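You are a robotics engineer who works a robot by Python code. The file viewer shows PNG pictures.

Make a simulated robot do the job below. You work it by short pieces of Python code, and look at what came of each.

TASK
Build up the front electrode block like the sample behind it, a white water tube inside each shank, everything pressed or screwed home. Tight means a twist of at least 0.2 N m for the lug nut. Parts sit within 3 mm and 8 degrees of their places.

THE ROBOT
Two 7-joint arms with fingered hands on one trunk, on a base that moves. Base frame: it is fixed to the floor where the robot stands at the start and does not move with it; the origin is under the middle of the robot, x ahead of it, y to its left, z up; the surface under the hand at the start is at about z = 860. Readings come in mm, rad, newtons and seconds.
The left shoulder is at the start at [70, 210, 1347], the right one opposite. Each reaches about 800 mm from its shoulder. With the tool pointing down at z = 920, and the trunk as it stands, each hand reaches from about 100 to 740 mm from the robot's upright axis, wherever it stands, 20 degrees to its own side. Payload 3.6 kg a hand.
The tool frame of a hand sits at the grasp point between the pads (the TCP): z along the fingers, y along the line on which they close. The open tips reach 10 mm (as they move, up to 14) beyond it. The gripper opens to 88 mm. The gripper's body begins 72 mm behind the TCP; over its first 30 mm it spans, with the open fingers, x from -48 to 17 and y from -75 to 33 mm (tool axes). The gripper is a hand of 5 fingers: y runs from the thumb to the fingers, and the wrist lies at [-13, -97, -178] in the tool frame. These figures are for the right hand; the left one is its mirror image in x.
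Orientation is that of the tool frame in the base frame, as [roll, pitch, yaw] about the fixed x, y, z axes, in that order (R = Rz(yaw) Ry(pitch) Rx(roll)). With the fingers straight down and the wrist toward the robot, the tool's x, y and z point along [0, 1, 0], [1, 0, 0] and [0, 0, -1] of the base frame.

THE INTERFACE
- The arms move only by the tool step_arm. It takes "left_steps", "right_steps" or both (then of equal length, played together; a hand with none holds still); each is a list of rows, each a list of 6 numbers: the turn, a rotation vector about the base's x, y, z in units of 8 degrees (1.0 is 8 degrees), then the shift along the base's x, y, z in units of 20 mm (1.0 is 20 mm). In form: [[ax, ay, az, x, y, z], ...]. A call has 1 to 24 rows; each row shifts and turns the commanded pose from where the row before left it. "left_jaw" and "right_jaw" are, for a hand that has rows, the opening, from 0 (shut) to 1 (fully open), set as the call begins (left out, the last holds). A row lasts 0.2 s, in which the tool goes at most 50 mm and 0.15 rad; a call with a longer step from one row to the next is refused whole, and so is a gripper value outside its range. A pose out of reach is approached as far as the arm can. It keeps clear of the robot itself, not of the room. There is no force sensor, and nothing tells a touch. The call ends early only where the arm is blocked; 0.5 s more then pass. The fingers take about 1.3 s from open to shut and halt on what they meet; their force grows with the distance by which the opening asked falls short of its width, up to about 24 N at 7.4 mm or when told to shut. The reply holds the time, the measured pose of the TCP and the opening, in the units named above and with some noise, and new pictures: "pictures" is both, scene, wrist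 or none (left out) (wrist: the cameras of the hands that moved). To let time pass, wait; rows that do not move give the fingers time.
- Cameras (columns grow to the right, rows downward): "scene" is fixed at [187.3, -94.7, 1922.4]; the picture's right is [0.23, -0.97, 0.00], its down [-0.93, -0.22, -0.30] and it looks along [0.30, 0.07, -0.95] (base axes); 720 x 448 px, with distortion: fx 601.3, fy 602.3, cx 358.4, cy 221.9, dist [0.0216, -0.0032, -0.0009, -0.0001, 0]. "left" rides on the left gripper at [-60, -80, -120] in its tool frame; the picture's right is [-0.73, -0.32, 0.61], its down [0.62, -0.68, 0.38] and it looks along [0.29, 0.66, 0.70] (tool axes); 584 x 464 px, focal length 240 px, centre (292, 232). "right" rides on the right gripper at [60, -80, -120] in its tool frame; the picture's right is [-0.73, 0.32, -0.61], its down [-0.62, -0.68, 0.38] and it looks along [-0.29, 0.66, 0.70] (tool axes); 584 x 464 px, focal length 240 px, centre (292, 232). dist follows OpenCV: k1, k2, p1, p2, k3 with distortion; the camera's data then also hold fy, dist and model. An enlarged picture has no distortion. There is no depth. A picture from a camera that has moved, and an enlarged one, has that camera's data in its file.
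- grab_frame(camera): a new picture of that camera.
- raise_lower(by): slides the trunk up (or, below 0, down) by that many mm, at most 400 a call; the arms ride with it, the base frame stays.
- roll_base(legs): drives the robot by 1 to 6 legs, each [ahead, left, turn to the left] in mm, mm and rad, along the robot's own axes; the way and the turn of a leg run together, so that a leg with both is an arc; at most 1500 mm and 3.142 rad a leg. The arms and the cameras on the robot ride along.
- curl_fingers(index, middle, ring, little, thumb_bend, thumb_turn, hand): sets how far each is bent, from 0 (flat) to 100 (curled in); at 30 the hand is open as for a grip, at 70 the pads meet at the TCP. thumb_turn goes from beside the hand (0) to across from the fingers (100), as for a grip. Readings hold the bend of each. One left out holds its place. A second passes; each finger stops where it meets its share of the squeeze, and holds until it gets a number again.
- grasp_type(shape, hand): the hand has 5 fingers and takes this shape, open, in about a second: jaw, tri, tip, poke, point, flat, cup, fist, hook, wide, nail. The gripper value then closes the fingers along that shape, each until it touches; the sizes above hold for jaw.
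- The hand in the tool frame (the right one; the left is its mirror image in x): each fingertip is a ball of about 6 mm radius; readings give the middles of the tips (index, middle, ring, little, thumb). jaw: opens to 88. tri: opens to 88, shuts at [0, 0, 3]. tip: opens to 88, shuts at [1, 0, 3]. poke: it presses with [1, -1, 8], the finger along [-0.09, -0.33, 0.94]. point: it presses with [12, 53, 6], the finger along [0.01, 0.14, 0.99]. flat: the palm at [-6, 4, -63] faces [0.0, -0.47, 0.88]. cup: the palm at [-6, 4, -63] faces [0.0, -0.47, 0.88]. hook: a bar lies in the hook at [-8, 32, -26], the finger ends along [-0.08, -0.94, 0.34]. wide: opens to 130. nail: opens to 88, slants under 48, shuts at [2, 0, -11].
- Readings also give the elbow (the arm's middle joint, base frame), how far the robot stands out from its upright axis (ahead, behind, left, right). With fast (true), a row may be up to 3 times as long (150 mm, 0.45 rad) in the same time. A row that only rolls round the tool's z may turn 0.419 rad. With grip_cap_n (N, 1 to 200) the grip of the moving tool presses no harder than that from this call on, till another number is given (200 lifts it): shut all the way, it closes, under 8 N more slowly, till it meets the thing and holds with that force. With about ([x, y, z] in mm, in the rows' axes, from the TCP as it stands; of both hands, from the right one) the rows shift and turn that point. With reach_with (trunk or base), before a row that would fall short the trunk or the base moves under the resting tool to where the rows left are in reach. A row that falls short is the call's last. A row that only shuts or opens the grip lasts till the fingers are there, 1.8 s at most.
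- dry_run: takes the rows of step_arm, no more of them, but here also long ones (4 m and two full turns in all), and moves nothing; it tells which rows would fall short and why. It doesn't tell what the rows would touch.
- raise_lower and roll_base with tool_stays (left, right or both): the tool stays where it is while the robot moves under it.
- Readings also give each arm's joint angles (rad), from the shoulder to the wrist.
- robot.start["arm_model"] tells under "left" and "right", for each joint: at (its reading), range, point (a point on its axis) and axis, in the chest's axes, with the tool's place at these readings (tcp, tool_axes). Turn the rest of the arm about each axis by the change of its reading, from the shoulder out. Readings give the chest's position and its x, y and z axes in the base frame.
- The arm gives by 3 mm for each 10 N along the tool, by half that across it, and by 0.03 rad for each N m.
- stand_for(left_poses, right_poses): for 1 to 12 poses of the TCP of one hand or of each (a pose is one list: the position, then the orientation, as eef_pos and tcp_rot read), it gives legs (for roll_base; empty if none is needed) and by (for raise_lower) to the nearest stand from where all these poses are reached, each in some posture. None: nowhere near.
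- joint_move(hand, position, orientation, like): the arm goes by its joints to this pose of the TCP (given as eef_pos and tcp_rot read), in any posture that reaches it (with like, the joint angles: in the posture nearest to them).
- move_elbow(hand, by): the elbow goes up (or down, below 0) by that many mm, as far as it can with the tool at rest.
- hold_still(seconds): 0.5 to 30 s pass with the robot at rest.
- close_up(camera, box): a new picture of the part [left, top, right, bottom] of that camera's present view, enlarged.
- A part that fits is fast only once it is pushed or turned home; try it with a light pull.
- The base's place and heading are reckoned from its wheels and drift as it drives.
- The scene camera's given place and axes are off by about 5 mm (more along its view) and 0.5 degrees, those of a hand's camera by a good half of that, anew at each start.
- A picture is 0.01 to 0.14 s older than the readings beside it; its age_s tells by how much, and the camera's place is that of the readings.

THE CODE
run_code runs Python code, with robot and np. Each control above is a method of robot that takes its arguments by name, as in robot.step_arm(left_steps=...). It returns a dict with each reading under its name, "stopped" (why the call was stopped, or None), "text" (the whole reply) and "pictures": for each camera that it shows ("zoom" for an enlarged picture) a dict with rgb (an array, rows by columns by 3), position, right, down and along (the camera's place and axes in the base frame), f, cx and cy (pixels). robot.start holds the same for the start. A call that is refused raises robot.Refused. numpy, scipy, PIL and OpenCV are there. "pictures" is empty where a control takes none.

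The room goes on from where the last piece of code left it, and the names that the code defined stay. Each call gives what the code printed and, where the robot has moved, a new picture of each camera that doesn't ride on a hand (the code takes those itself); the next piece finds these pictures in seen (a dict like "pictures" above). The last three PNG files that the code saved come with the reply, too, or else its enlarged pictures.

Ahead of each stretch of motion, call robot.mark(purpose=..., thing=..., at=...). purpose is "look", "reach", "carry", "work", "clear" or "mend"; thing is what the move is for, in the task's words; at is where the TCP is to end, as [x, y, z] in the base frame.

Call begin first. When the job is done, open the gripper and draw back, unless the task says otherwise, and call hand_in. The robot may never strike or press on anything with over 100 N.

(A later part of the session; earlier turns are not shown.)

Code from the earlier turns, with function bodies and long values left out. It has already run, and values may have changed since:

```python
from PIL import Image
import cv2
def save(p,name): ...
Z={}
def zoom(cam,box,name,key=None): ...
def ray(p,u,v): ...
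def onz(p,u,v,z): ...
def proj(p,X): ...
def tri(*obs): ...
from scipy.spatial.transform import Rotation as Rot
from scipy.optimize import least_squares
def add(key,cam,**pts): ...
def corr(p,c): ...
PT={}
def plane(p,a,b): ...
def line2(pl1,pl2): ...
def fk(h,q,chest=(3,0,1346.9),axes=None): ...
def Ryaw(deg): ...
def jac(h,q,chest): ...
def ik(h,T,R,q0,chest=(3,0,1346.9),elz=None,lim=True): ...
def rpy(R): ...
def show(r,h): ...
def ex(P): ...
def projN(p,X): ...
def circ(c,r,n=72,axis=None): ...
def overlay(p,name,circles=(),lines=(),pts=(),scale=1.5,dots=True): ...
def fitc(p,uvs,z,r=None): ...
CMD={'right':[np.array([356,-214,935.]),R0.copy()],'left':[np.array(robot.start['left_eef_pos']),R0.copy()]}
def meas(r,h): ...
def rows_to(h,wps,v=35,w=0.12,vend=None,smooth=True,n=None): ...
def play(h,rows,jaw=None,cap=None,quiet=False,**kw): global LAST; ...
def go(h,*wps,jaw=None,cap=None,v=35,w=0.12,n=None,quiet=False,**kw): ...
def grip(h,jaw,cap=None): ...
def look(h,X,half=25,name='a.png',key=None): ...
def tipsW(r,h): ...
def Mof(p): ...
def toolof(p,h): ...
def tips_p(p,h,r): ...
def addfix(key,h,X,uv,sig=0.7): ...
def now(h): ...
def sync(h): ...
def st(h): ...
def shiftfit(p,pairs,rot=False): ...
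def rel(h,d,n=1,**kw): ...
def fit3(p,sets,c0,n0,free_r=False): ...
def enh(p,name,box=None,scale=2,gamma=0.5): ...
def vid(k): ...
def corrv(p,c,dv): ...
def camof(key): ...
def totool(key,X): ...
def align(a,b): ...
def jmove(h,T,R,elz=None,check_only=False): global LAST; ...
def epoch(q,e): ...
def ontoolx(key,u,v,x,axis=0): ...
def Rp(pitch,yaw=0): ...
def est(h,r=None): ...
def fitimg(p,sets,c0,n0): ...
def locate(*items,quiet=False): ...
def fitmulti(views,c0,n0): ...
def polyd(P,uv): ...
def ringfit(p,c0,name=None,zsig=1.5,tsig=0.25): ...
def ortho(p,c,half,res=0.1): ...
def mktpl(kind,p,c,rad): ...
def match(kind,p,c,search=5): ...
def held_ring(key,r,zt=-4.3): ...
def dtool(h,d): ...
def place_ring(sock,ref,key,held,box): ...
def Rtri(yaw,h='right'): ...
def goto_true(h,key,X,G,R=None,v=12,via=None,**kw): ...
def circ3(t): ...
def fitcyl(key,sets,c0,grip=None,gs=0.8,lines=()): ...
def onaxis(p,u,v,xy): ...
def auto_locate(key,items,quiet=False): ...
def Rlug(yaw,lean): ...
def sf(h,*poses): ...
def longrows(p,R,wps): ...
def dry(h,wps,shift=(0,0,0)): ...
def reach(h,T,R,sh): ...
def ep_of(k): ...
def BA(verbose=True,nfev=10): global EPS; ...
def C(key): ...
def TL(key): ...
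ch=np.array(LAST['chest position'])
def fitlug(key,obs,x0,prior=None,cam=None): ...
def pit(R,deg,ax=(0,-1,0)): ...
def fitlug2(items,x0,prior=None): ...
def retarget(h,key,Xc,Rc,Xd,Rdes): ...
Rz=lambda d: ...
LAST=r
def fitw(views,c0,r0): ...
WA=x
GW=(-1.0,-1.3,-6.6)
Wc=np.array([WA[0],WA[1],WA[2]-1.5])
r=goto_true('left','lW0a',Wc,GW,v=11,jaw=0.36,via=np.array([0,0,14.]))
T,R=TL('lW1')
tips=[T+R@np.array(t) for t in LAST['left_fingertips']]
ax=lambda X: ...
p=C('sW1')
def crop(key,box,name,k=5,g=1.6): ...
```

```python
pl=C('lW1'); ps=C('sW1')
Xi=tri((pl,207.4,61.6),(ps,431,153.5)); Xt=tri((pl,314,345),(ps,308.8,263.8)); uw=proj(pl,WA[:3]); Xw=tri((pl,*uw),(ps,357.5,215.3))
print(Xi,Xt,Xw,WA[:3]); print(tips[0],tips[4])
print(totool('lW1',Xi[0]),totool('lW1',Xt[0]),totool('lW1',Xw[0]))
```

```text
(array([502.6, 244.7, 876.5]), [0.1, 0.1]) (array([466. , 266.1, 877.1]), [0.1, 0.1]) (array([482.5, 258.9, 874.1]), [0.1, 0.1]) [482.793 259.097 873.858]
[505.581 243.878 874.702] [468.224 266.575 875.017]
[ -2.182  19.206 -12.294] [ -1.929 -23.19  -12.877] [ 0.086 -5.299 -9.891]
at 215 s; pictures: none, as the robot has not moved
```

```python
OFFL=np.array([-1.0,-2.1,-1.8])
r=rel('left',dtool('left',(2.0,-2.1,0.2)),n=1)
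look('left',(482.8,259,868),half=36,name='a.png',key='lW2')
look('scene',(481.7,258.6,868),half=36,name='b.png',key='sW2'); crop('sW2',(260,100,480,320),'b.png',4,1.8)
```

```text
left cmd [483.699 261.106 865.625] meas [485.2 259.4 864.3] err [ 1.501 -1.706 -1.325] rot err [-0.103  0.165 -0.011] w 30.8 elb [191.9, 512.0, 1107.0] t 215.8
at 216 s; pictures: scene, a.png, b.png
```

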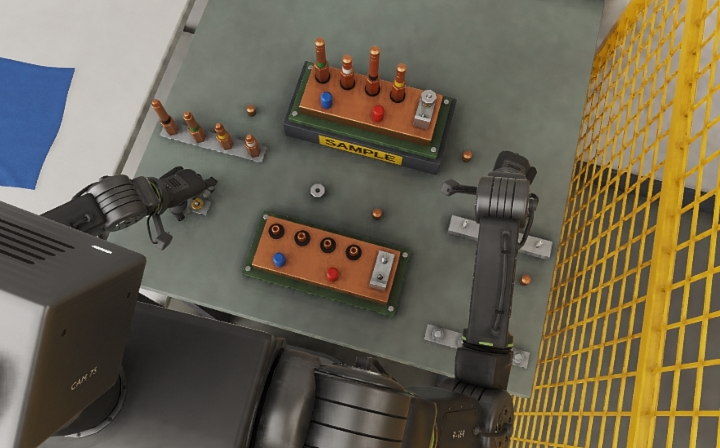

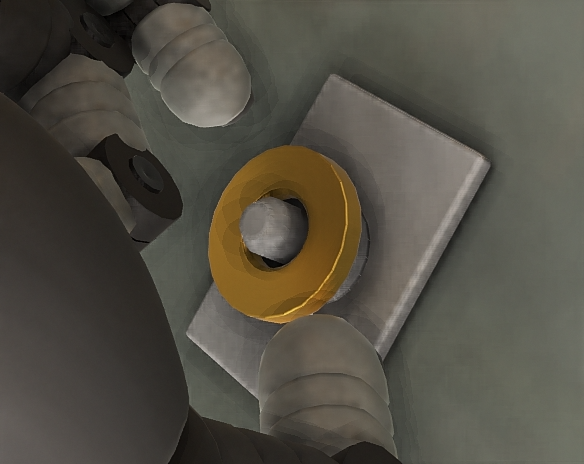

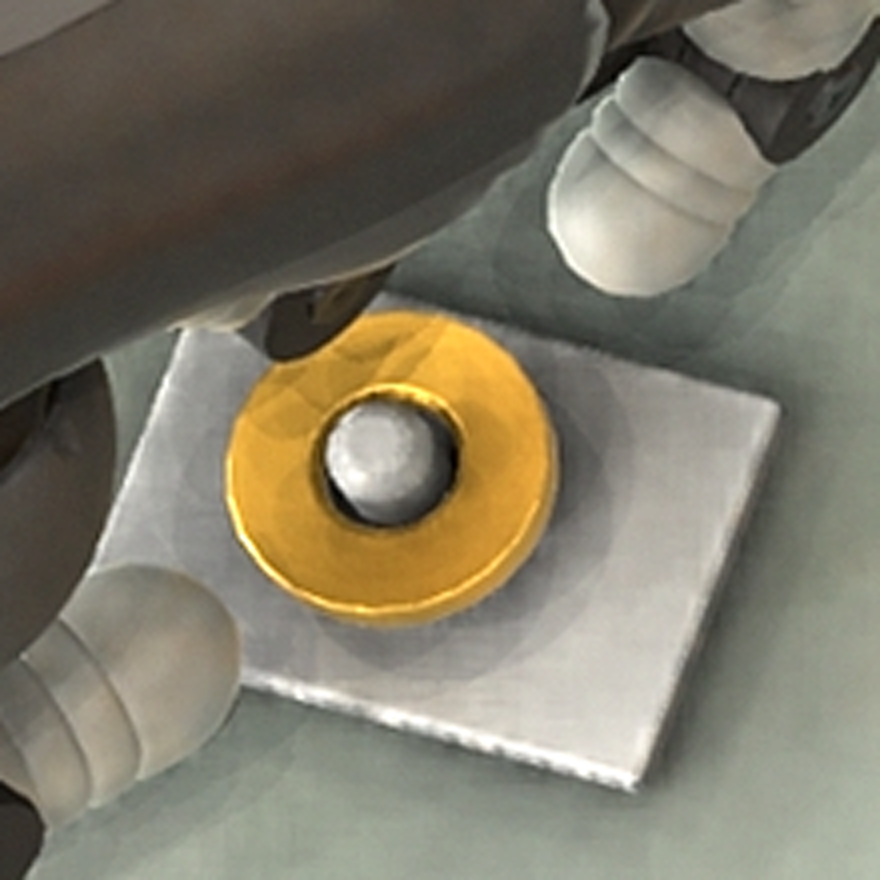

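```python
r=grip('left',0.0,3)
look('left',(482.8,259,868),half=36,name='a.png',key='lW3')
look('scene',(481.7,258.6,868),half=36,name='b.png',key='sW3'); crop('sW3',(260,100,480,320),'b.png',4,1.8)
```

```text
left cmd [483.699 261.106 865.625] meas [485.4 259.3 864.6] err [ 1.701 -1.806 -1.025] rot err [-0.103  0.165 -0.011] w 14.8 elb [191.9, 512.0, 1107.0] t 217.2
  tips [[-2.0, 12.6, -10.5], [6.8, -3.2, -42.6], [20.5, -6.4, -48.7], [31.3, -6.2, -53.9], [-1.6, -16.5, -11.4]]
at 217 s; pictures: scene, a.png, b.png
```

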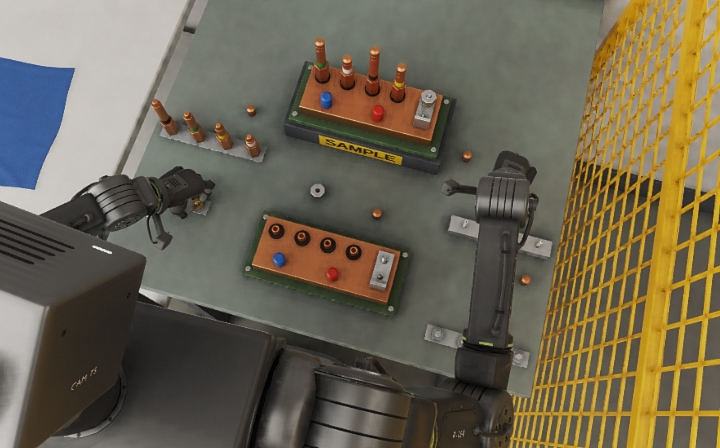

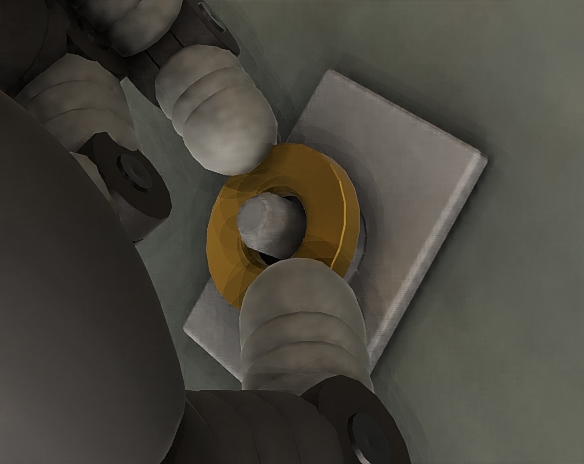

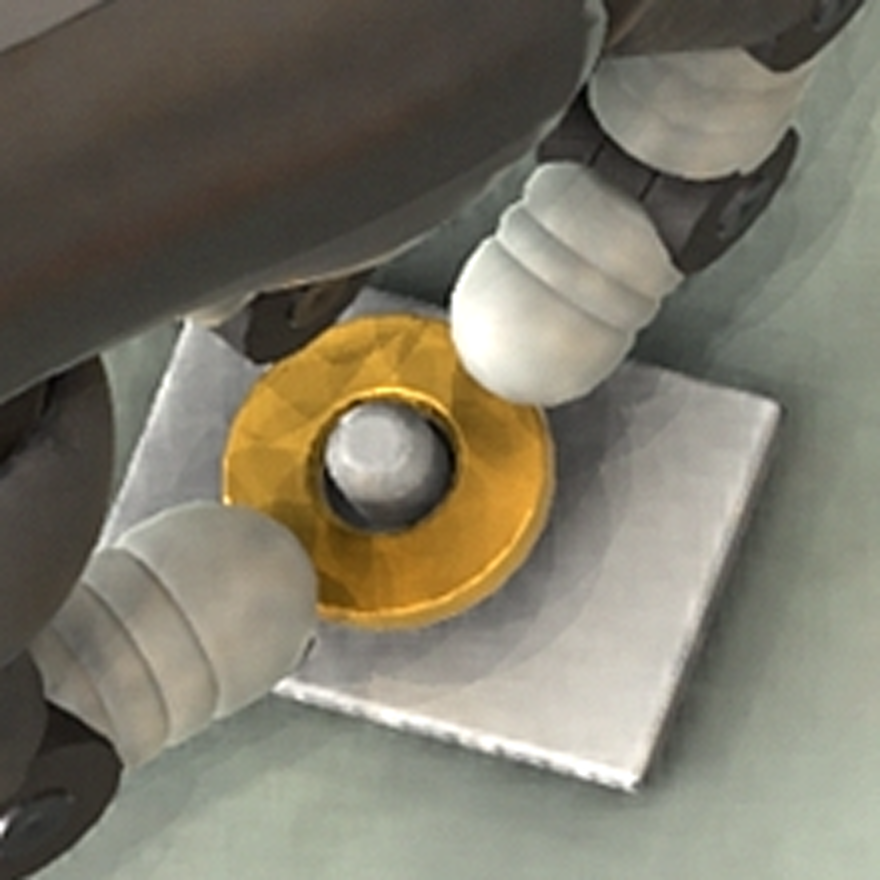

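```python
robot.mark(purpose='carry',thing='brass washer',at=[448,-98,905])
p0=CMD['left'][0].copy()
r=go('left',p0+[0,0,20],n=3,cap=2.5)
t=np.array(r['left_fingertips']); print(t[0],t[4],t[0,1]-t[4,1])
look('left',CMD['left'][0]+[0,0,6],half=28,name='c.png',key='lW4')
if t[0,1]-t[4,1]>25:
    Rw=Ryaw(-65)
    r=go('left',((478,235,930),Ryaw(-33)),((470,160,950),Ryaw(-42)),((452,-60,948),Ryaw(-62)),((448.5,-98,934),Rw),v=32)
    t=np.array(r['left_fingertips']); print(t[0],t[4],t[0,1]-t[4,1])
    look('left',(448.5,-98,932),half=32,name='a.png',key='lW5')
    look('scene',(448.5,-98,930),half=36,name='b.png',key='sW5')
```

```text
left cmd [483.699 261.106 885.625] meas [483.2 261.4 884.4] err [-0.499  0.294 -1.225] rot err [-0.103  0.165 -0.011] w 13.8 elb [189.3, 517.9, 1111.3] t 218.4
[ -2.   12.6 -10.5] [ -1.6 -16.5 -11.4] 29.1
left cmd [448.5 -98.  934. ] meas [ 446.1 -101.1  933.8] err [-2.4 -3.1 -0.2] rot err [-0.083 -0.039 -0.076] w 13.3 elb [340.5, 276.0, 1092.2] t 222.4
[-1.7 10.9 -9.9] [ -1.6 -16.5 -11.4] 27.4
at 222 s; pictures: scene, c.png, a.png, b.png
```

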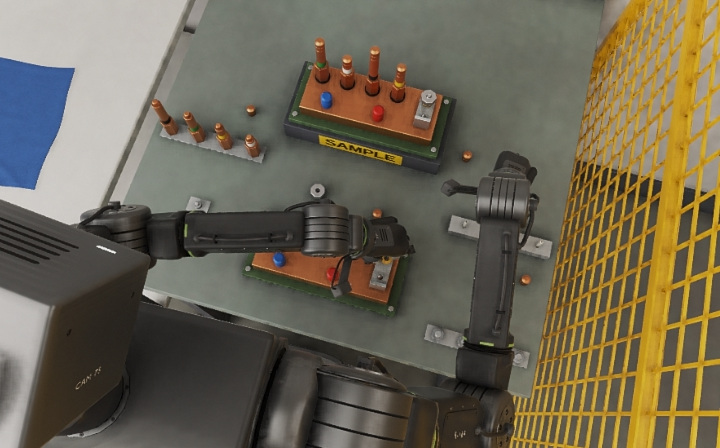

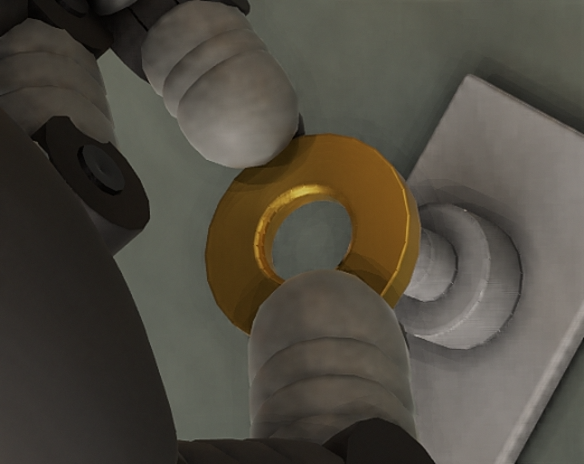

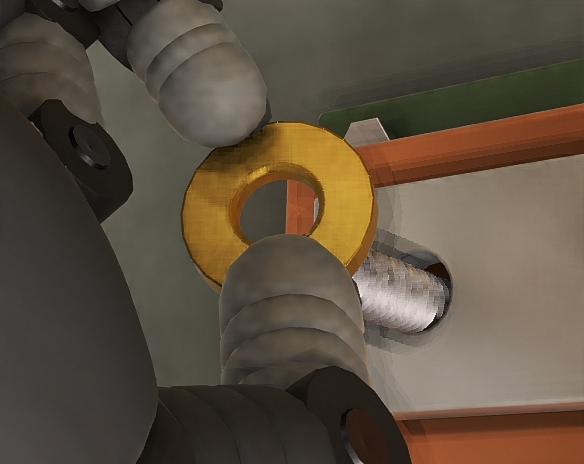

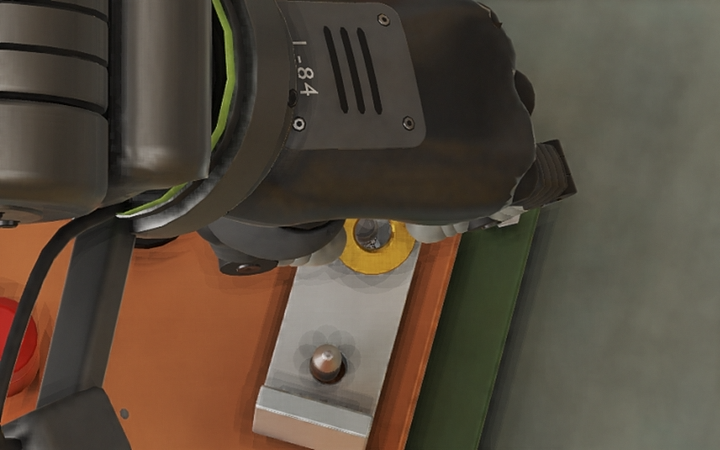

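```python
look('left',(395,-110,895),half=48,name='a.png',key='lW5b')
print({n:proj(C('lW5b'),PT[n]).round(1) for n in ['pin','bFR','cFR']}, proj(C('sW5'),PT['pin']),proj(C('sW5'),PT['stud']))
crop('sW5',(310,190,450,300),'b.png',6,1.5)
```

```text
{'pin': array([115.9, 311.9]), 'bFR': array([425.3, 149. ]), 'cFR': array([375.4, 158.4])} [327.897 354.701] [362.762 225.319]
at 222 s; pictures: a.png, b.png
```

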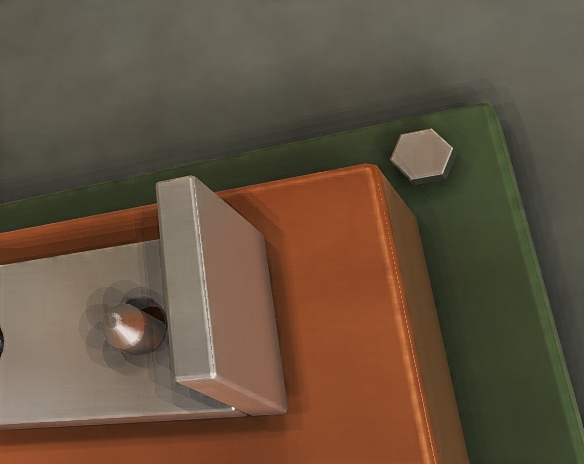

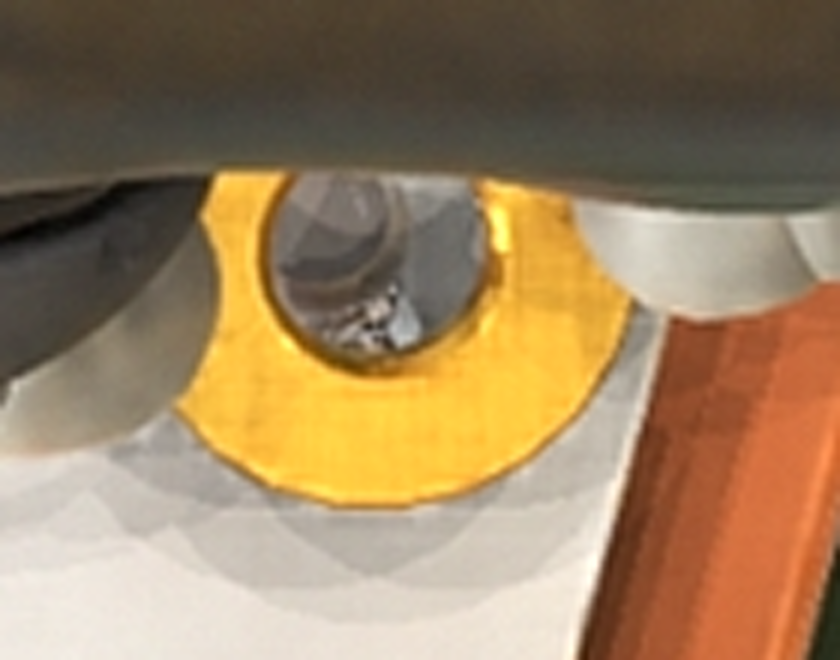

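```python
locate(('lW5b',{'pin':(114,319.5),'bFR':(421,154)}))
S=lambda L:[(310+u/6,190+v/6) for u,v in L]
vl=(C('lW5'),[([(280,123),(325,128),(360,158),(373,200),(365,238),(182,215),(190,178),(207,157),(195,260),(215,285)],10.48,0),([(283,163),(312,172),(325,197),(320,222),(245,183),(230,210),(238,238)],4.93,0)])
vs=(C('sW5'),[(S([(175,410),(270,487),(390,507),(500,483),(595,400),(632,305)]),10.48,0),(S([(256,245),(290,345),(390,376),(480,330),(510,235)]),4.93,0)])
c,n,e=fitmulti([vl,vs],(446,-100,941),(0,0,1)); print(c,n,np.degrees(np.arccos(n[2])),e)
print(TL('lW5')[0],CMD['left'][0],totool('lW5',c),PT['stud'])
print(onz(C('sW5'),310+333/6,190+222/6,928.8))
overlay(vl[0],'a.png',circles=[(c,10.48,n),(c,4.93,n),(c-3*n,10.48,n),(PT['stud'],3)])
```

```text
view shift [-0.786 -0.78   0.471] max res 0.9 TCP [ 447.633 -101.635  934.081]
[ 445.102 -100.039  939.32 ] [-0.406 -0.171  0.898] 26.16121973025071 4.048797762039137
[ 447.633 -101.635  934.081] [448.5 -98.  934. ] [-1.629 -2.503 -5.242] [448.596 -97.451 928.962]
[448.381 -98.186 928.8  ]
at 222 s; pictures: a.png
```

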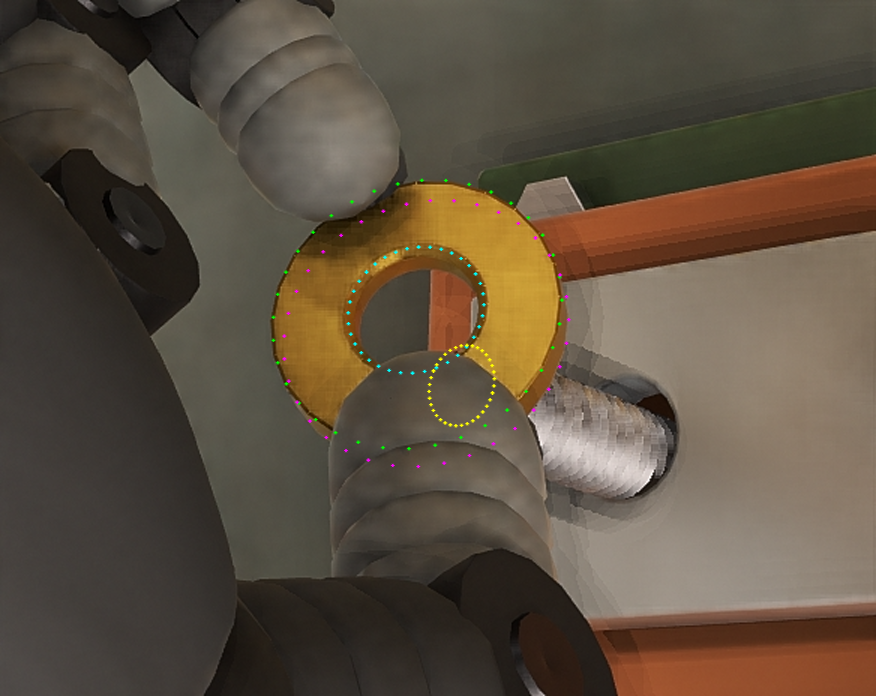

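```python
cm=c-1.5*n
axv=np.cross(n,[0,0,1]); axv/=np.linalg.norm(axv)
dR=Rot.from_rotvec(axv*np.radians(22)).as_matrix()
tg=retarget('left','lW5',cm,np.eye(3),(448.4,-98.3,934.5),dR)
r=go('left',tg,n=5)
t=np.array(r['left_fingertips']); print(t[0],t[4],t[0,1]-t[4,1])
look('left',(448.5,-98,930),half=32,name='a.png',key='lW6')
look('scene',(448.5,-98,930),half=36,name='b.png',key='sW6'); crop('sW6',(300,170,440,280),'b.png',6,1.5)
look('left',(395,-110,895),half=48,name='c.png',key='lW6b')
```

```text
left cmd [449.775 -97.114 930.416] meas [449.2 -97.1 930.1] err [-0.575  0.014 -0.316] rot err [-0.055 -0.069 -0.212] w 12.6 elb [357.7, 289.7, 1100.2] t 223.8
[-1.7 10.9 -9.9] [ -1.7 -14.9 -10.6] 25.8
at 224 s; pictures: scene, a.png, b.png, c.png
```

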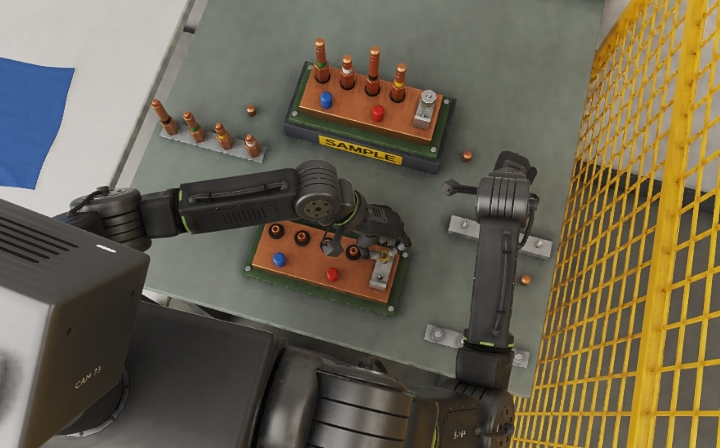

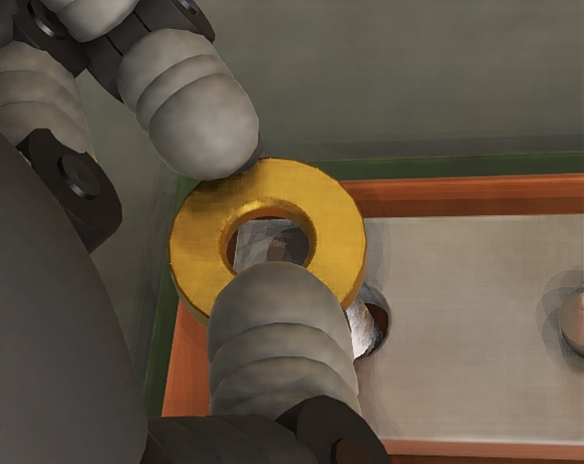

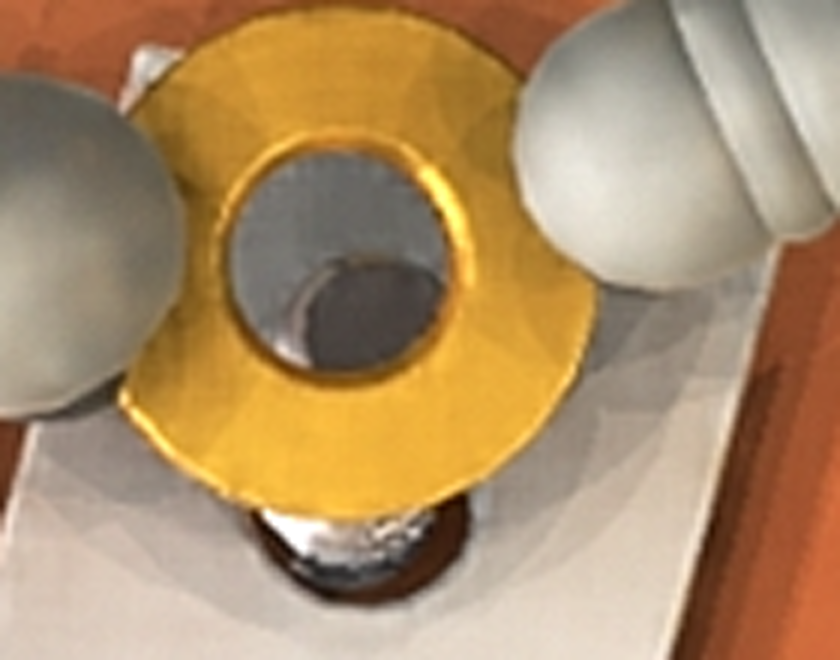

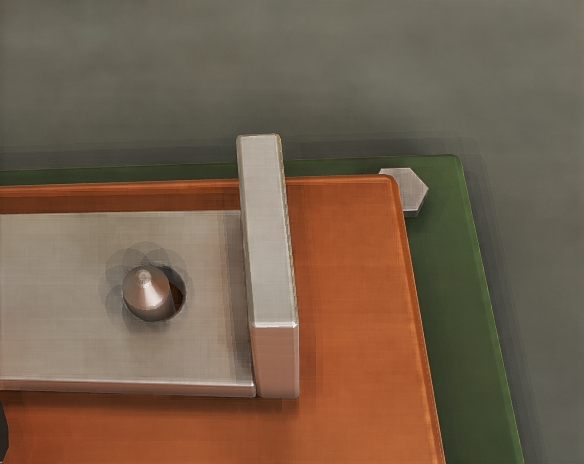

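```python
p0=CMD['left'][0].copy()
rows=rows_to('left',[p0+[-1.1,-2.0,-1.5]],n=1)+rows_to('left',[p0+[-1.1,-2.0,-3]],n=1)+rows_to('left',[p0+[-1.1,-2.0,-13]],n=3,smooth=False)
r=play('left',rows)
t=np.array(r['left_fingertips']); print(t[0],t[4],t[0,1]-t[4,1])
look('left',(448.5,-98,922),half=32,name='a.png',key='lW7')
look('scene',(448.5,-98,930),half=36,name='b.png',key='sW7'); crop('sW7',(290,170,440,300),'b.png',6,1.3)
```

```text
left cmd [448.675 -99.114 917.416] meas [448.  -99.8 917.1] err [-0.675 -0.686 -0.316] rot err [ 0.066 -0.076 -0.255] w 12.6 elb [355.4, 282.8, 1097.1] t 225.1
[-1.7 10.9 -9.9] [ -1.7 -14.9 -10.6] 25.8
at 225 s; pictures: scene, a.png, b.png
```

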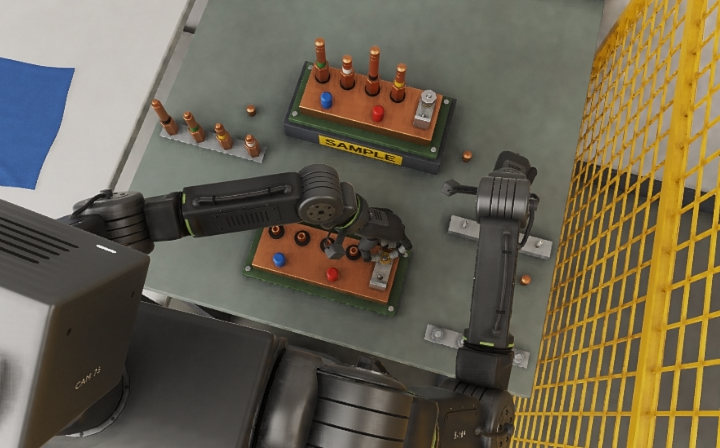

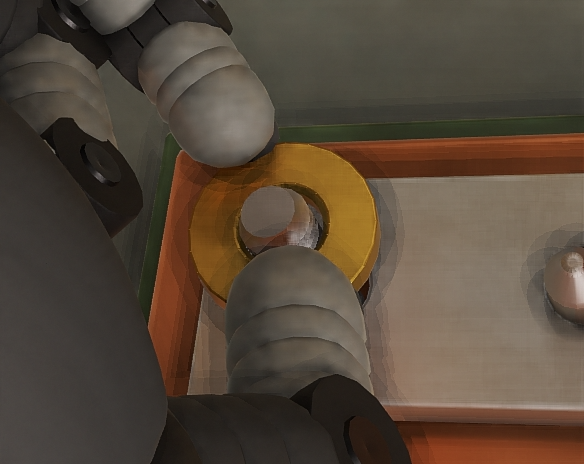

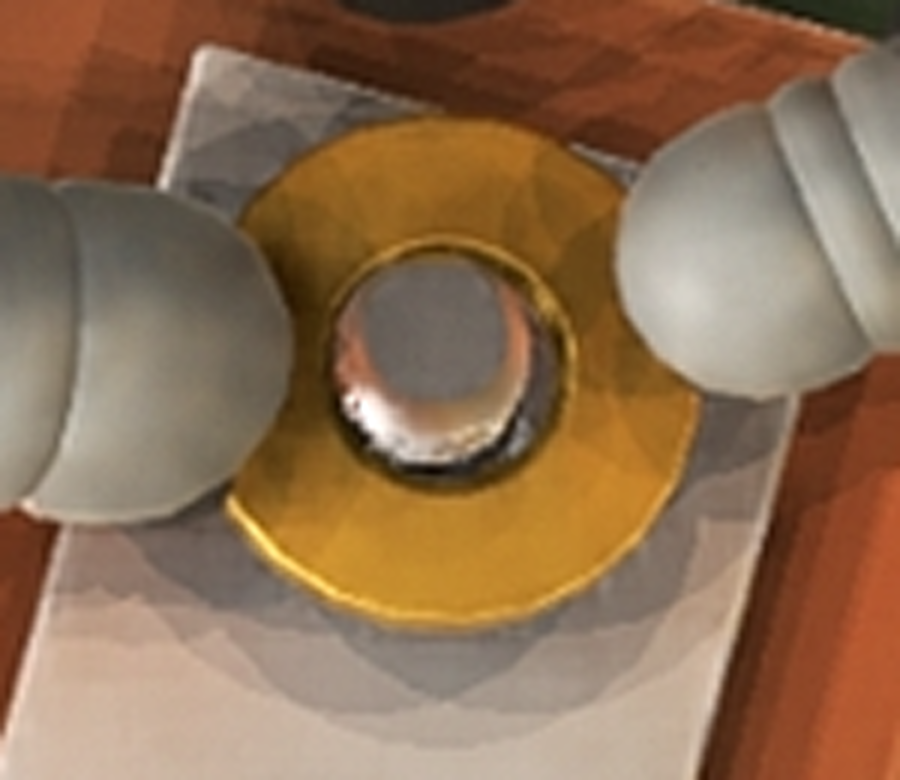

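```python
r=rel('left',(0,0.3,-10),n=3)
robot.mark(purpose='clear',thing='brass washer',at=[490,270,990])
r=grip('left',0.36,5)
r=go('left',CMD['left'][0]+[0,0,25],v=14)
look('left',(448.5,-98,915),half=32,name='a.png',key='lW8')
print(dry('left',[((460,0,975),Ryaw(-58)),((490,270,990),Ryaw(-40))]))
for h in ['right','left']:
    for yw in range(-120,181,20):
        ok=None
        for sd in ([0.05,0.5,0,1.8,0.3,-1.2,0.3],[0.3,1.2,-0.5,2,1,-0.8,1],[0,0,1,1.8,-0.5,-1.2,-1],[0.3,1.2,0.5,2,-1,-0.8,-1],[0.1,0,-1.2,1.7,-0.4,-1.2,1.4]):
            q,e,el=ik(h,np.array([448.5,-98,925.]),Rtri(yw,h),np.array(sd,float),chest=ch)
            if e<0.5 and Rot.from_matrix(fk(h,q,ch)[1]@Rtri(yw,h).T).magnitude()<0.01: ok=(q.round(2),el.round()); break
        print(h,yw,ok)
```

```text
left cmd [448.675 -98.814 907.416] meas [448.7 -99.4 907.4] err [ 0.025 -0.586 -0.016] rot err [ 0.042 -0.024 -0.312] w 12.6 elb [357.5, 284.2, 1094.8] t 226.0
left cmd [448.675 -98.814 907.416] meas [448.8 -99.3 907.4] err [ 0.125 -0.486 -0.016] rot err [ 0.066 -0.076 -0.198] w 31.3 elb [357.5, 284.2, 1094.8] t 227.6
  tips [[-1.1, 21.6, -9.1], [7.2, -2.8, -39.7], [21.4, -6.3, -47.6], [31.2, -7.0, -52.2], [-1.0, -23.0, -10.9]]
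left cmd [448.675 -98.814 932.416] meas [ 449.8 -100.1  932.6] err [ 1.125 -1.286  0.184] rot err [ 0.115 -0.18  -0.198] w 31.3 elb [357.1, 287.5, 1098.7] t 228.6
['every row is in reach']
right -120 None
right -100 None
right -80 None
right -60 (array([-0.36, -0.33, -0.12,  2.14, -0.92, -1.41,  0.94]), array([ 102.,    1., 1065.]))
right -40 (array([-0.4 , -0.  , -0.23,  2.23, -0.63, -1.41,  0.84]), array([  83.,  -93., 1053.]))
right -20 (array([-0.45,  0.19, -0.22,  2.28, -0.36, -1.28,  0.64]), array([  72., -151., 1061.]))
right 0 (array([-0.47,  0.36, -0.18,  2.3 , -0.05, -1.14,  0.4 ]), array([  72., -203., 1076.]))
right 20 (array([-0.45,  0.59, -0.18,  2.27,  0.28, -1.  ,  0.17]), array([  91., -266., 1101.]))
right 40 (array([-0.38,  0.81, -0.24,  2.2 ,  0.65, -0.86, -0.13]), array([ 124., -317., 1134.]))
right 60 (array([-0.31,  0.78, -0.19,  2.11,  1.02, -0.98, -0.68]), array([ 138., -312., 1126.]))
right 80 (array([-0.2 ,  0.66, -0.12,  2.01,  1.19, -1.29, -1.12]), array([ 157., -285., 1101.]))
right 100 (array([-0.03,  0.74, -0.28,  1.9 ,  1.34, -1.41, -1.38]), array([ 198., -300., 1113.]))
right 120 (array([ 0.26,  0.88, -0.66,  1.8 ,  1.53, -1.41, -1.61]), array([ 253., -326., 1150.]))
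right 140 (array([ 0.65,  0.93, -1.15,  1.72,  1.69, -1.41, -1.86]), array([ 311., -330., 1190.]))
right 160 (array([ 1.  ,  0.87, -1.6 ,  1.67,  1.79, -1.41, -2.1 ]), array([ 362., -316., 1228.]))
right 180 (array([ 1.24,  0.75, -1.93,  1.66,  1.84, -1.41, -2.33]), array([ 404., -290., 1259.]))
left -120 (array([ 0.43, -0.29, -0.84,  1.19,  0.76, -1.41, -1.23]), array([ 316.,  212., 1094.]))
left -100 (array([ 0.35, -0.21, -0.9 ,  1.38,  0.62, -1.26, -0.86]), array([ 295.,  233., 1075.]))
left -80 (array([ 0.27, -0.17, -0.96,  1.5 ,  0.37, -1.16, -0.44]), array([ 274.,  244., 1064.]))
left -60 (array([ 0.17, -0.2 , -0.97,  1.55,  0.03, -1.14, -0.07]), array([ 243.,  235., 1058.]))
left -40 (array([ 0.07, -0.28, -0.98,  1.54, -0.32, -1.17,  0.28]), array([ 214.,  213., 1060.]))
left -20 (array([ 0.03, -0.36, -1.01,  1.46, -0.6 , -1.26,  0.67]), array([ 203.,  190., 1068.]))
left 0 None
left 20 None
left 40 None
left 60 None
left 80 None
left 100 None
left 120 None
left 140 None
left 160 None
left 180 None
at 229 s; pictures: scene, a.png
```

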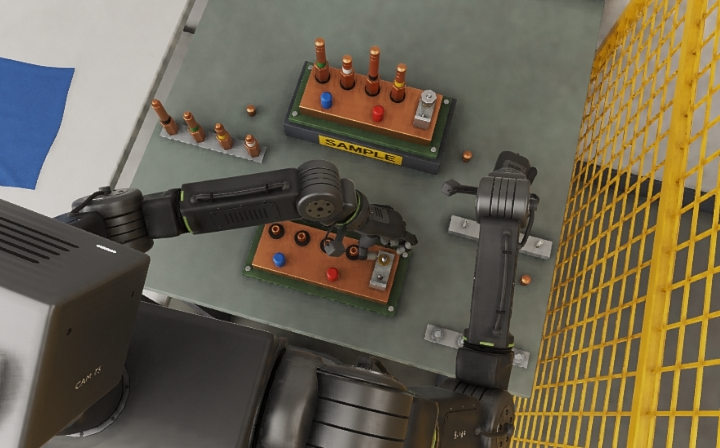

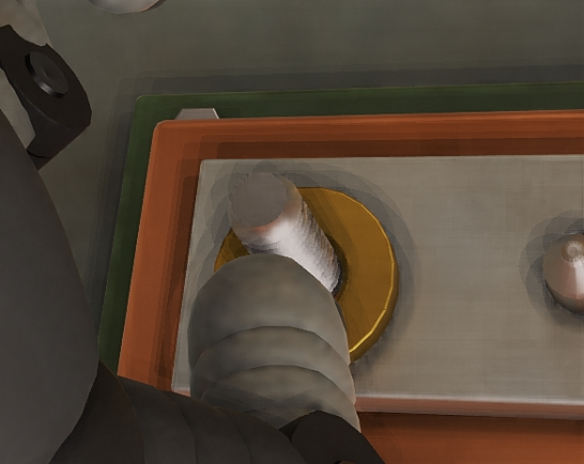

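```python
r=go('left',((458,-60,972),Ryaw(-60)),((500,120,1000),Ryaw(-42)),((560,250,1010),Ryaw(-30)),v=38)
p=C('lW0d'); zt=PT['nut'][2]; print(PT['nut'])
V=np.array([onz(p,u,v,zt) for u,v in [(183,229),(202,238),(194,271),(161,303),(127,315),(108,302),(117,273),(148,243)]])
d=V[:,:2]-V[:,:2].mean(0); print(V[:,:2].mean(0),np.linalg.norm(d,axis=1),np.degrees(np.arctan2(d[:,1],d[:,0]))%45)
print(onaxis(p,177,335,V[3]),onaxis(p,141,346,V[4]))
look('scene',PT['nut'],half=30,name='a.png',key='sN0')
Z['lP0']=robot.grab_frame(camera='left')['pictures']['left']; save(Z['lP0'],'b.png')
look('left',(557,51,870),half=30,name='c.png',key='lN0')
```

```text
left cmd [ 560.  250. 1010.] meas [ 560.6  250.7 1012.5] err [0.6 0.7 2.5] rot err [-0.174 -0.071 -0.068] w 31.3 elb [306.5, 546.5, 1187.5] t 231.8
[557.707  51.044 878.39 ]
[557.618  51.198] [13.377 13.223 13.681 14.019 13.582 13.37  13.737 13.634] [35.904 38.93  33.843 35.171 38.611 34.462 34.471 35.198]
(array([549.544,  62.658, 867.81 ]), np.float64(0.0009547503973919493)) (array([559.535,  65.099, 868.251]), np.float64(0.572006515924753))
at 232 s; pictures: scene, a.png, b.png, c.png
```

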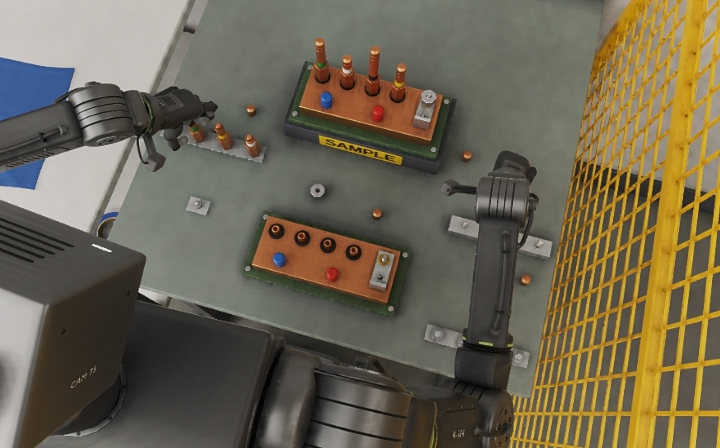

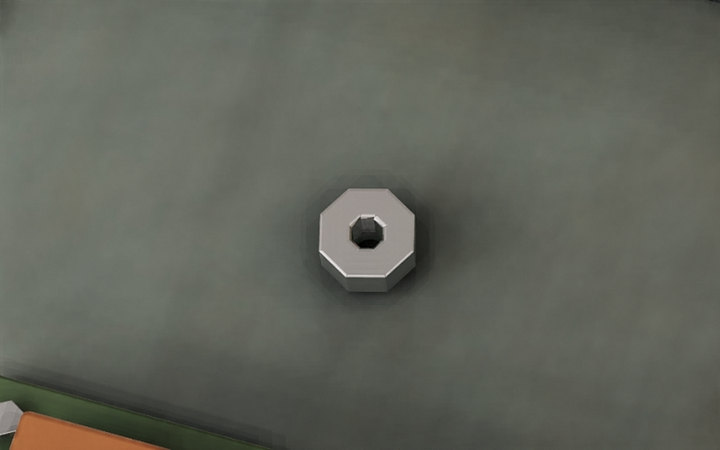

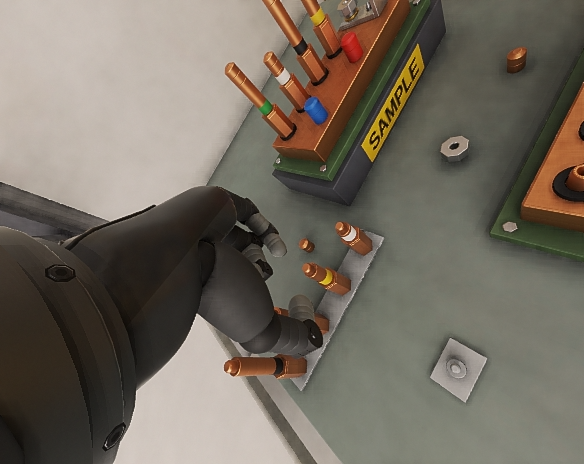

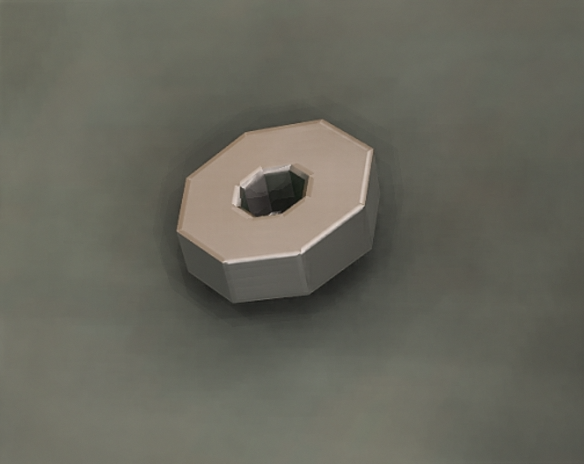

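```python
T,R=now('right'); p,_=meas(LAST,'right'); CMD['right']=[(T+p)/2,R]; print(CMD['right'][0])
robot.mark(purpose='reach',thing='lug nut',at=[557.6,51.1,877])
Rn=Rtri(58)
wp=[((570,-120,962),Rtri(15)),((558,30,935),Rtri(52)),((557.6,51.1,908),Rn)]
print(dry('right',wp+[((557.6,51.1,877),Rn),((557,45,940),Rn),((448.5,-98,965),Rtri(103)),((448.5,-98,940),Rtri(103)),((448.5,-98,940),Rtri(30)),((448.5,-98,940),Rtri(-32))]))
```

```text
[ 606.211 -255.68   963.7  ]
['every row is in reach']
at 232 s; pictures: scene
```

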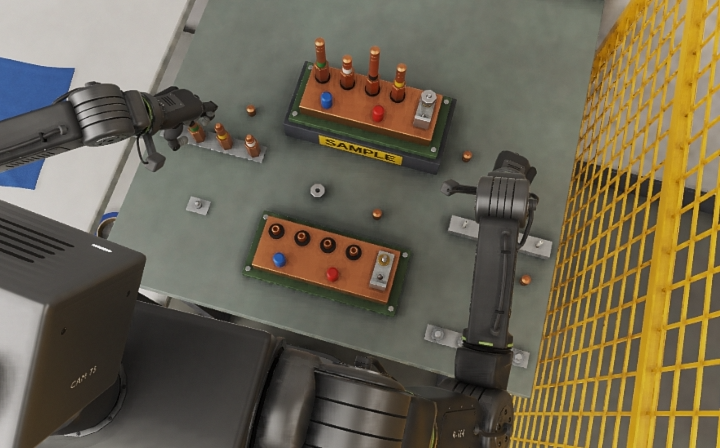

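```python
r=go('right',*wp,v=38,jaw=0.45,cap=20)
print(r['right_fingertips'],r['right_joint angles'],r['stands out'])
Z['rN1']=robot.grab_frame(camera='right')['pictures']['right']; overlay(C('rN1'),'a.png',pts=[PT[k] for k in ['nut','SbFL','SbFR','cap2','tw','st1','st2','Sblue']])
look('right',(557.6,51.1,875),half=35,name='b.png',key='rN1a')
```

```text
right cmd [557.6  51.1 908. ] meas [556.6  52.1 910.6] err [-1.   1.   2.6] rot err [-0.294  0.113  0.131] w 37.4 elb [266.4, -208.2, 1072.3] t 235.4
[[7.0, 26.2, 3.2], [-7.5, 26.3, 2.8], [-21.3, -6.5, -46.9], [-31.6, -7.8, -51.4], [-1.7, -25.6, 3.1]] [0.239, 0.408, -0.634, 1.768, 0.686, -1.065, -0.408] [503.0, 267.0, 511.0, 390.0]
at 235 s; pictures: scene, a.png, b.png
```

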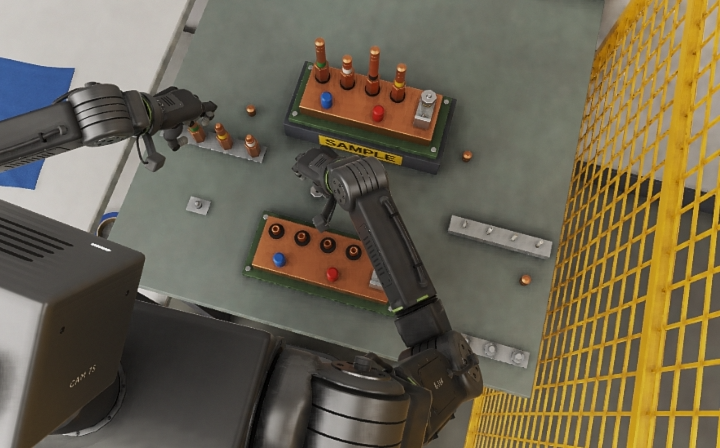

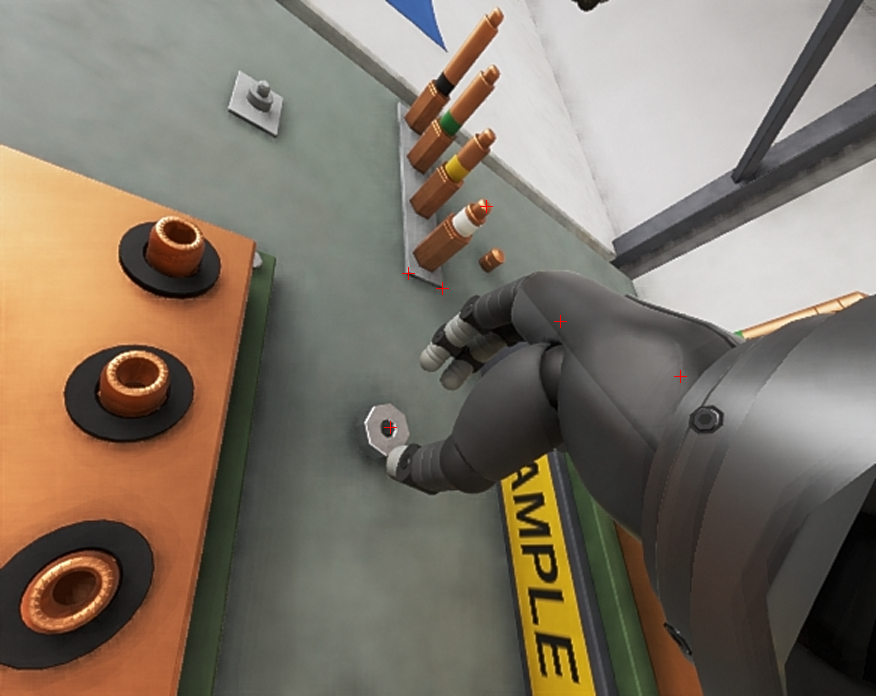

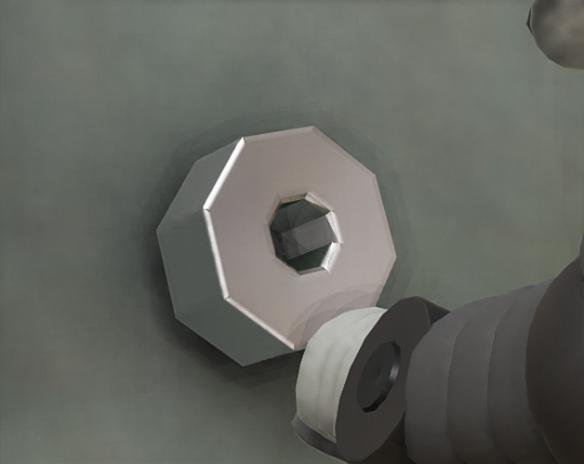

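```python
def fitoct(key,top,bot=(),c0=None,rv=None,h=10.3,tilt=0.0,zs=None,cam=None):
    """top/bot: vertex pixels (any order). returns centre of top face, yaw of a vertex mod 45, normal, radius"""
    p=cam or C(key); best=None
    def verts(x):
        R=Rot.from_rotvec([x[4],x[5],0]).as_matrix(); a=x[3]+np.arange(8)*np.pi/4
        L=np.stack([x[6]*np.cos(a),x[6]*np.sin(a),0*a],1)
        return x[:3]+(L-[0,0,0.3])@R.T, x[:3]+(L-[0,0,x[7]])@R.T
    def f(x):
        Vt,Vb=verts(x); Pt=projN(p,Vt); Pb=projN(p,Vb); e=[]
        for P,L in ((Pt,top),(Pb,bot)):
            for uv in L:
                d=P-np.array(uv,float); e+=list(d[np.argmin((d**2).sum(1))]/1.5)
        e+=[x[4]/max(tilt,1e-4),x[5]/max(tilt,1e-4),(x[6]-(rv or 14))/(0.02 if rv else 5),(x[7]-h)/(0.05 if rv else 3),(x[2]-c0[2])/(zs or 50)]
        return np.array(e)
    for a in np.radians([0,15,30]):
        s=least_squares(f,[*c0,a,0,0,rv or 14,h],x_scale=[1,1,1,.05,.05,.05,1,1],max_nfev=25)
        if best is None or s.cost<best.cost: best=s
    x=best.x; n=Rot.from_rotvec([x[4],x[5],0]).as_matrix()[:,2]
    return x[:3],np.degrees(x[3])%45,n,x[6:8],np.abs(best.fun).max()
look('right',PT['s3']-[0,0,5],half=20,name='a.png',key='rN1b')
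look('right',(455,75,915),half=45,name='b.png',key='rN1c')
print(auto_locate('rN1c',[('boss','s1'),('boss','s2')]))
o=fitoct('rN1a',[(243,137),(313,126),(375,174),(396,256),(294,349),(224,298),(204,209)],[(195,161),(156,231),(175,317),(245,366)],c0=PT['nut'],zs=0.2); print(o)
```

```text
view shift [1.278 0.777 0.285] max res 0.2 TCP [557.85   52.099 910.711]
['s2']
(array([558.202,  51.188, 878.391]), np.float64(35.49122660104704), array([-0.,  0.,  1.]), array([13.559, 11.306]), np.float64(1.0641622511955877))
at 235 s; pictures: a.png, b.png
```

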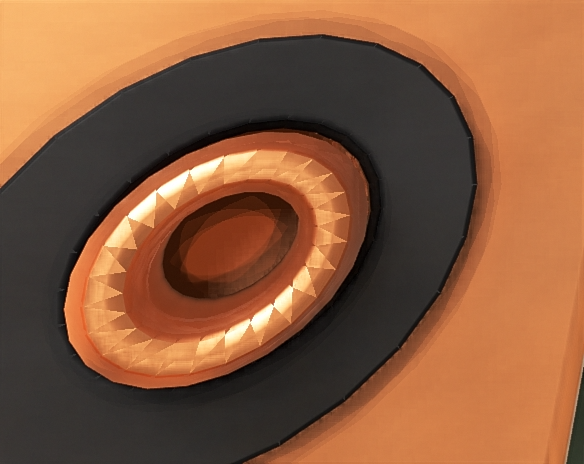

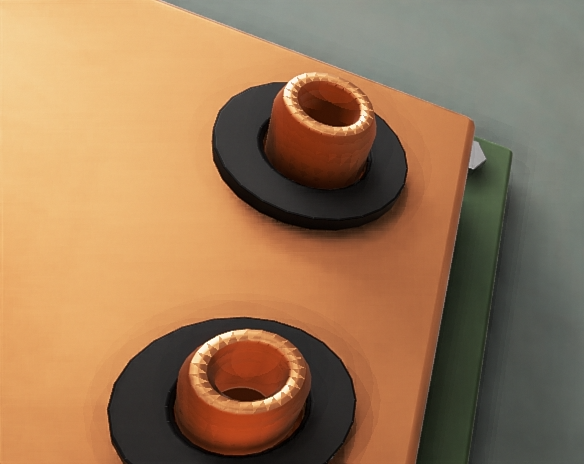

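```python
p=C('rN1b')
top=[(125,300),(140,255),(190,197),(250,178),(305,195),(315,235),(280,295),(210,335),(160,340)]
ct,e=fitc(p,top,918.9); print('bore top',ct,e)
bot=[(163,262),(180,222),(215,198),(260,193),(295,212),(297,240),(265,280),(210,298),(175,288)]
for z in [910,905,900,895]: print(z,fitc(p,bot,z))
Nc=o[0]
GN=(-0.8,0,3)
r=goto_true('right','rN1a',Nc-[0,0,4.6],GN,v=14)
look('right',(557.6,51.1,875),half=35,name='a.png',key='rN2')
```

```text
bore top [453.053   4.264   4.341] 0.23310362684300667
910 (array([453.199,   4.455,   3.319]), np.float64(0.2907898013981325))
905 (array([453.155,   4.19 ,   3.454]), np.float64(0.3026323151527728))
900 (array([453.111,   3.926,   3.59 ]), np.float64(0.31447482958300155))
895 (array([453.066,   3.661,   3.725]), np.float64(0.3263173429961226))
right cmd [557.126  50.601 874.044] meas [557.3  50.8 874.5] err [0.174 0.199 0.456] rot err [-0.118  0.071  0.138] w 37.4 elb [262.2, -200.8, 1068.4] t 236.6
at 237 s; pictures: scene, a.png
```

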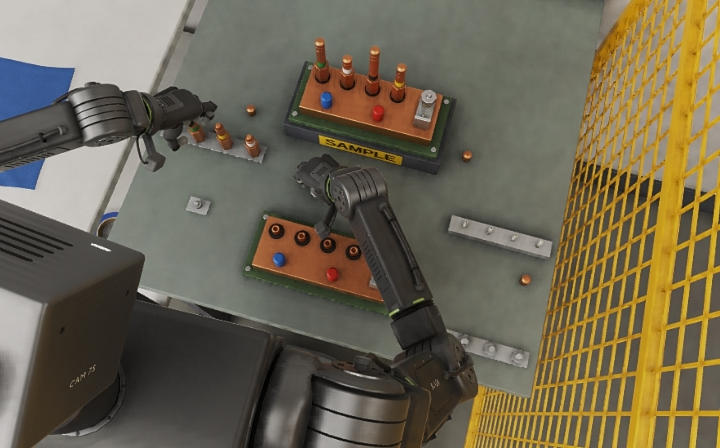

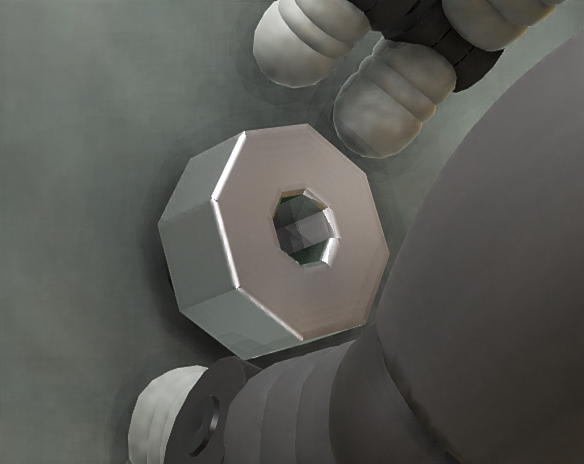

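```python
o=fitoct('rN2',[(244,131),(307,124),(367,176),(390,255),(367,324),(302,340),(237,289),(214,201)],[(190,159),(158,224),(179,310),(246,361)],c0=PT['nut'],rv=13.56,h=11.3); print(o, totool('rN2',o[0]), TL('rN2')[0])
o=fitoct('rN2',[(244,131),(307,124),(367,176),(390,255),(367,324),(302,340),(237,289),(214,201)],[(190,159),(158,224),(179,310),(246,361)],c0=PT['nut'],zs=0.2); print(o, totool('rN2',o[0]))
```

```text
(array([557.158,  51.233, 878.066]), np.float64(35.20183815457218), array([-0.,  0.,  1.]), array([13.56 , 11.299]), np.float64(1.320025216856531)) [-1.172  0.235 -3.407] [556.199  51.659 874.611]
(array([556.869,  51.121, 878.391]), np.float64(35.20296897018996), array([-0.,  0.,  1.]), array([13.525, 11.25 ]), np.float64(1.315186598592201)) [-0.999 -0.003 -3.745]
at 237 s; pictures: none, as the robot has not moved
```

```python
r=rel('right',(0,0,1.3),n=1,jaw=0.2,cap=10)
r=robot.hold_still(seconds=0.5); LAST=r; print(r['right_width'],r['right_fingertips'])
look('right',(557.6,51.1,875),half=35,name='a.png',key='rN3')
```

```text
right cmd [557.126  50.601 875.344] meas [557.6  51.6 875.1] err [ 0.474  0.999 -0.244] rot err [-0.215  0.131  0.191] w 21.6 elb [264.4, -200.6, 1069.1] t 237.3
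21.1 [[7.1, 14.6, 3.1], [-6.7, 15.6, 2.7], [-21.2, -6.1, -50.4], [-30.3, -5.5, -54.4], [1.3, -16.7, 1.6]]
at 238 s; pictures: scene, a.png
```

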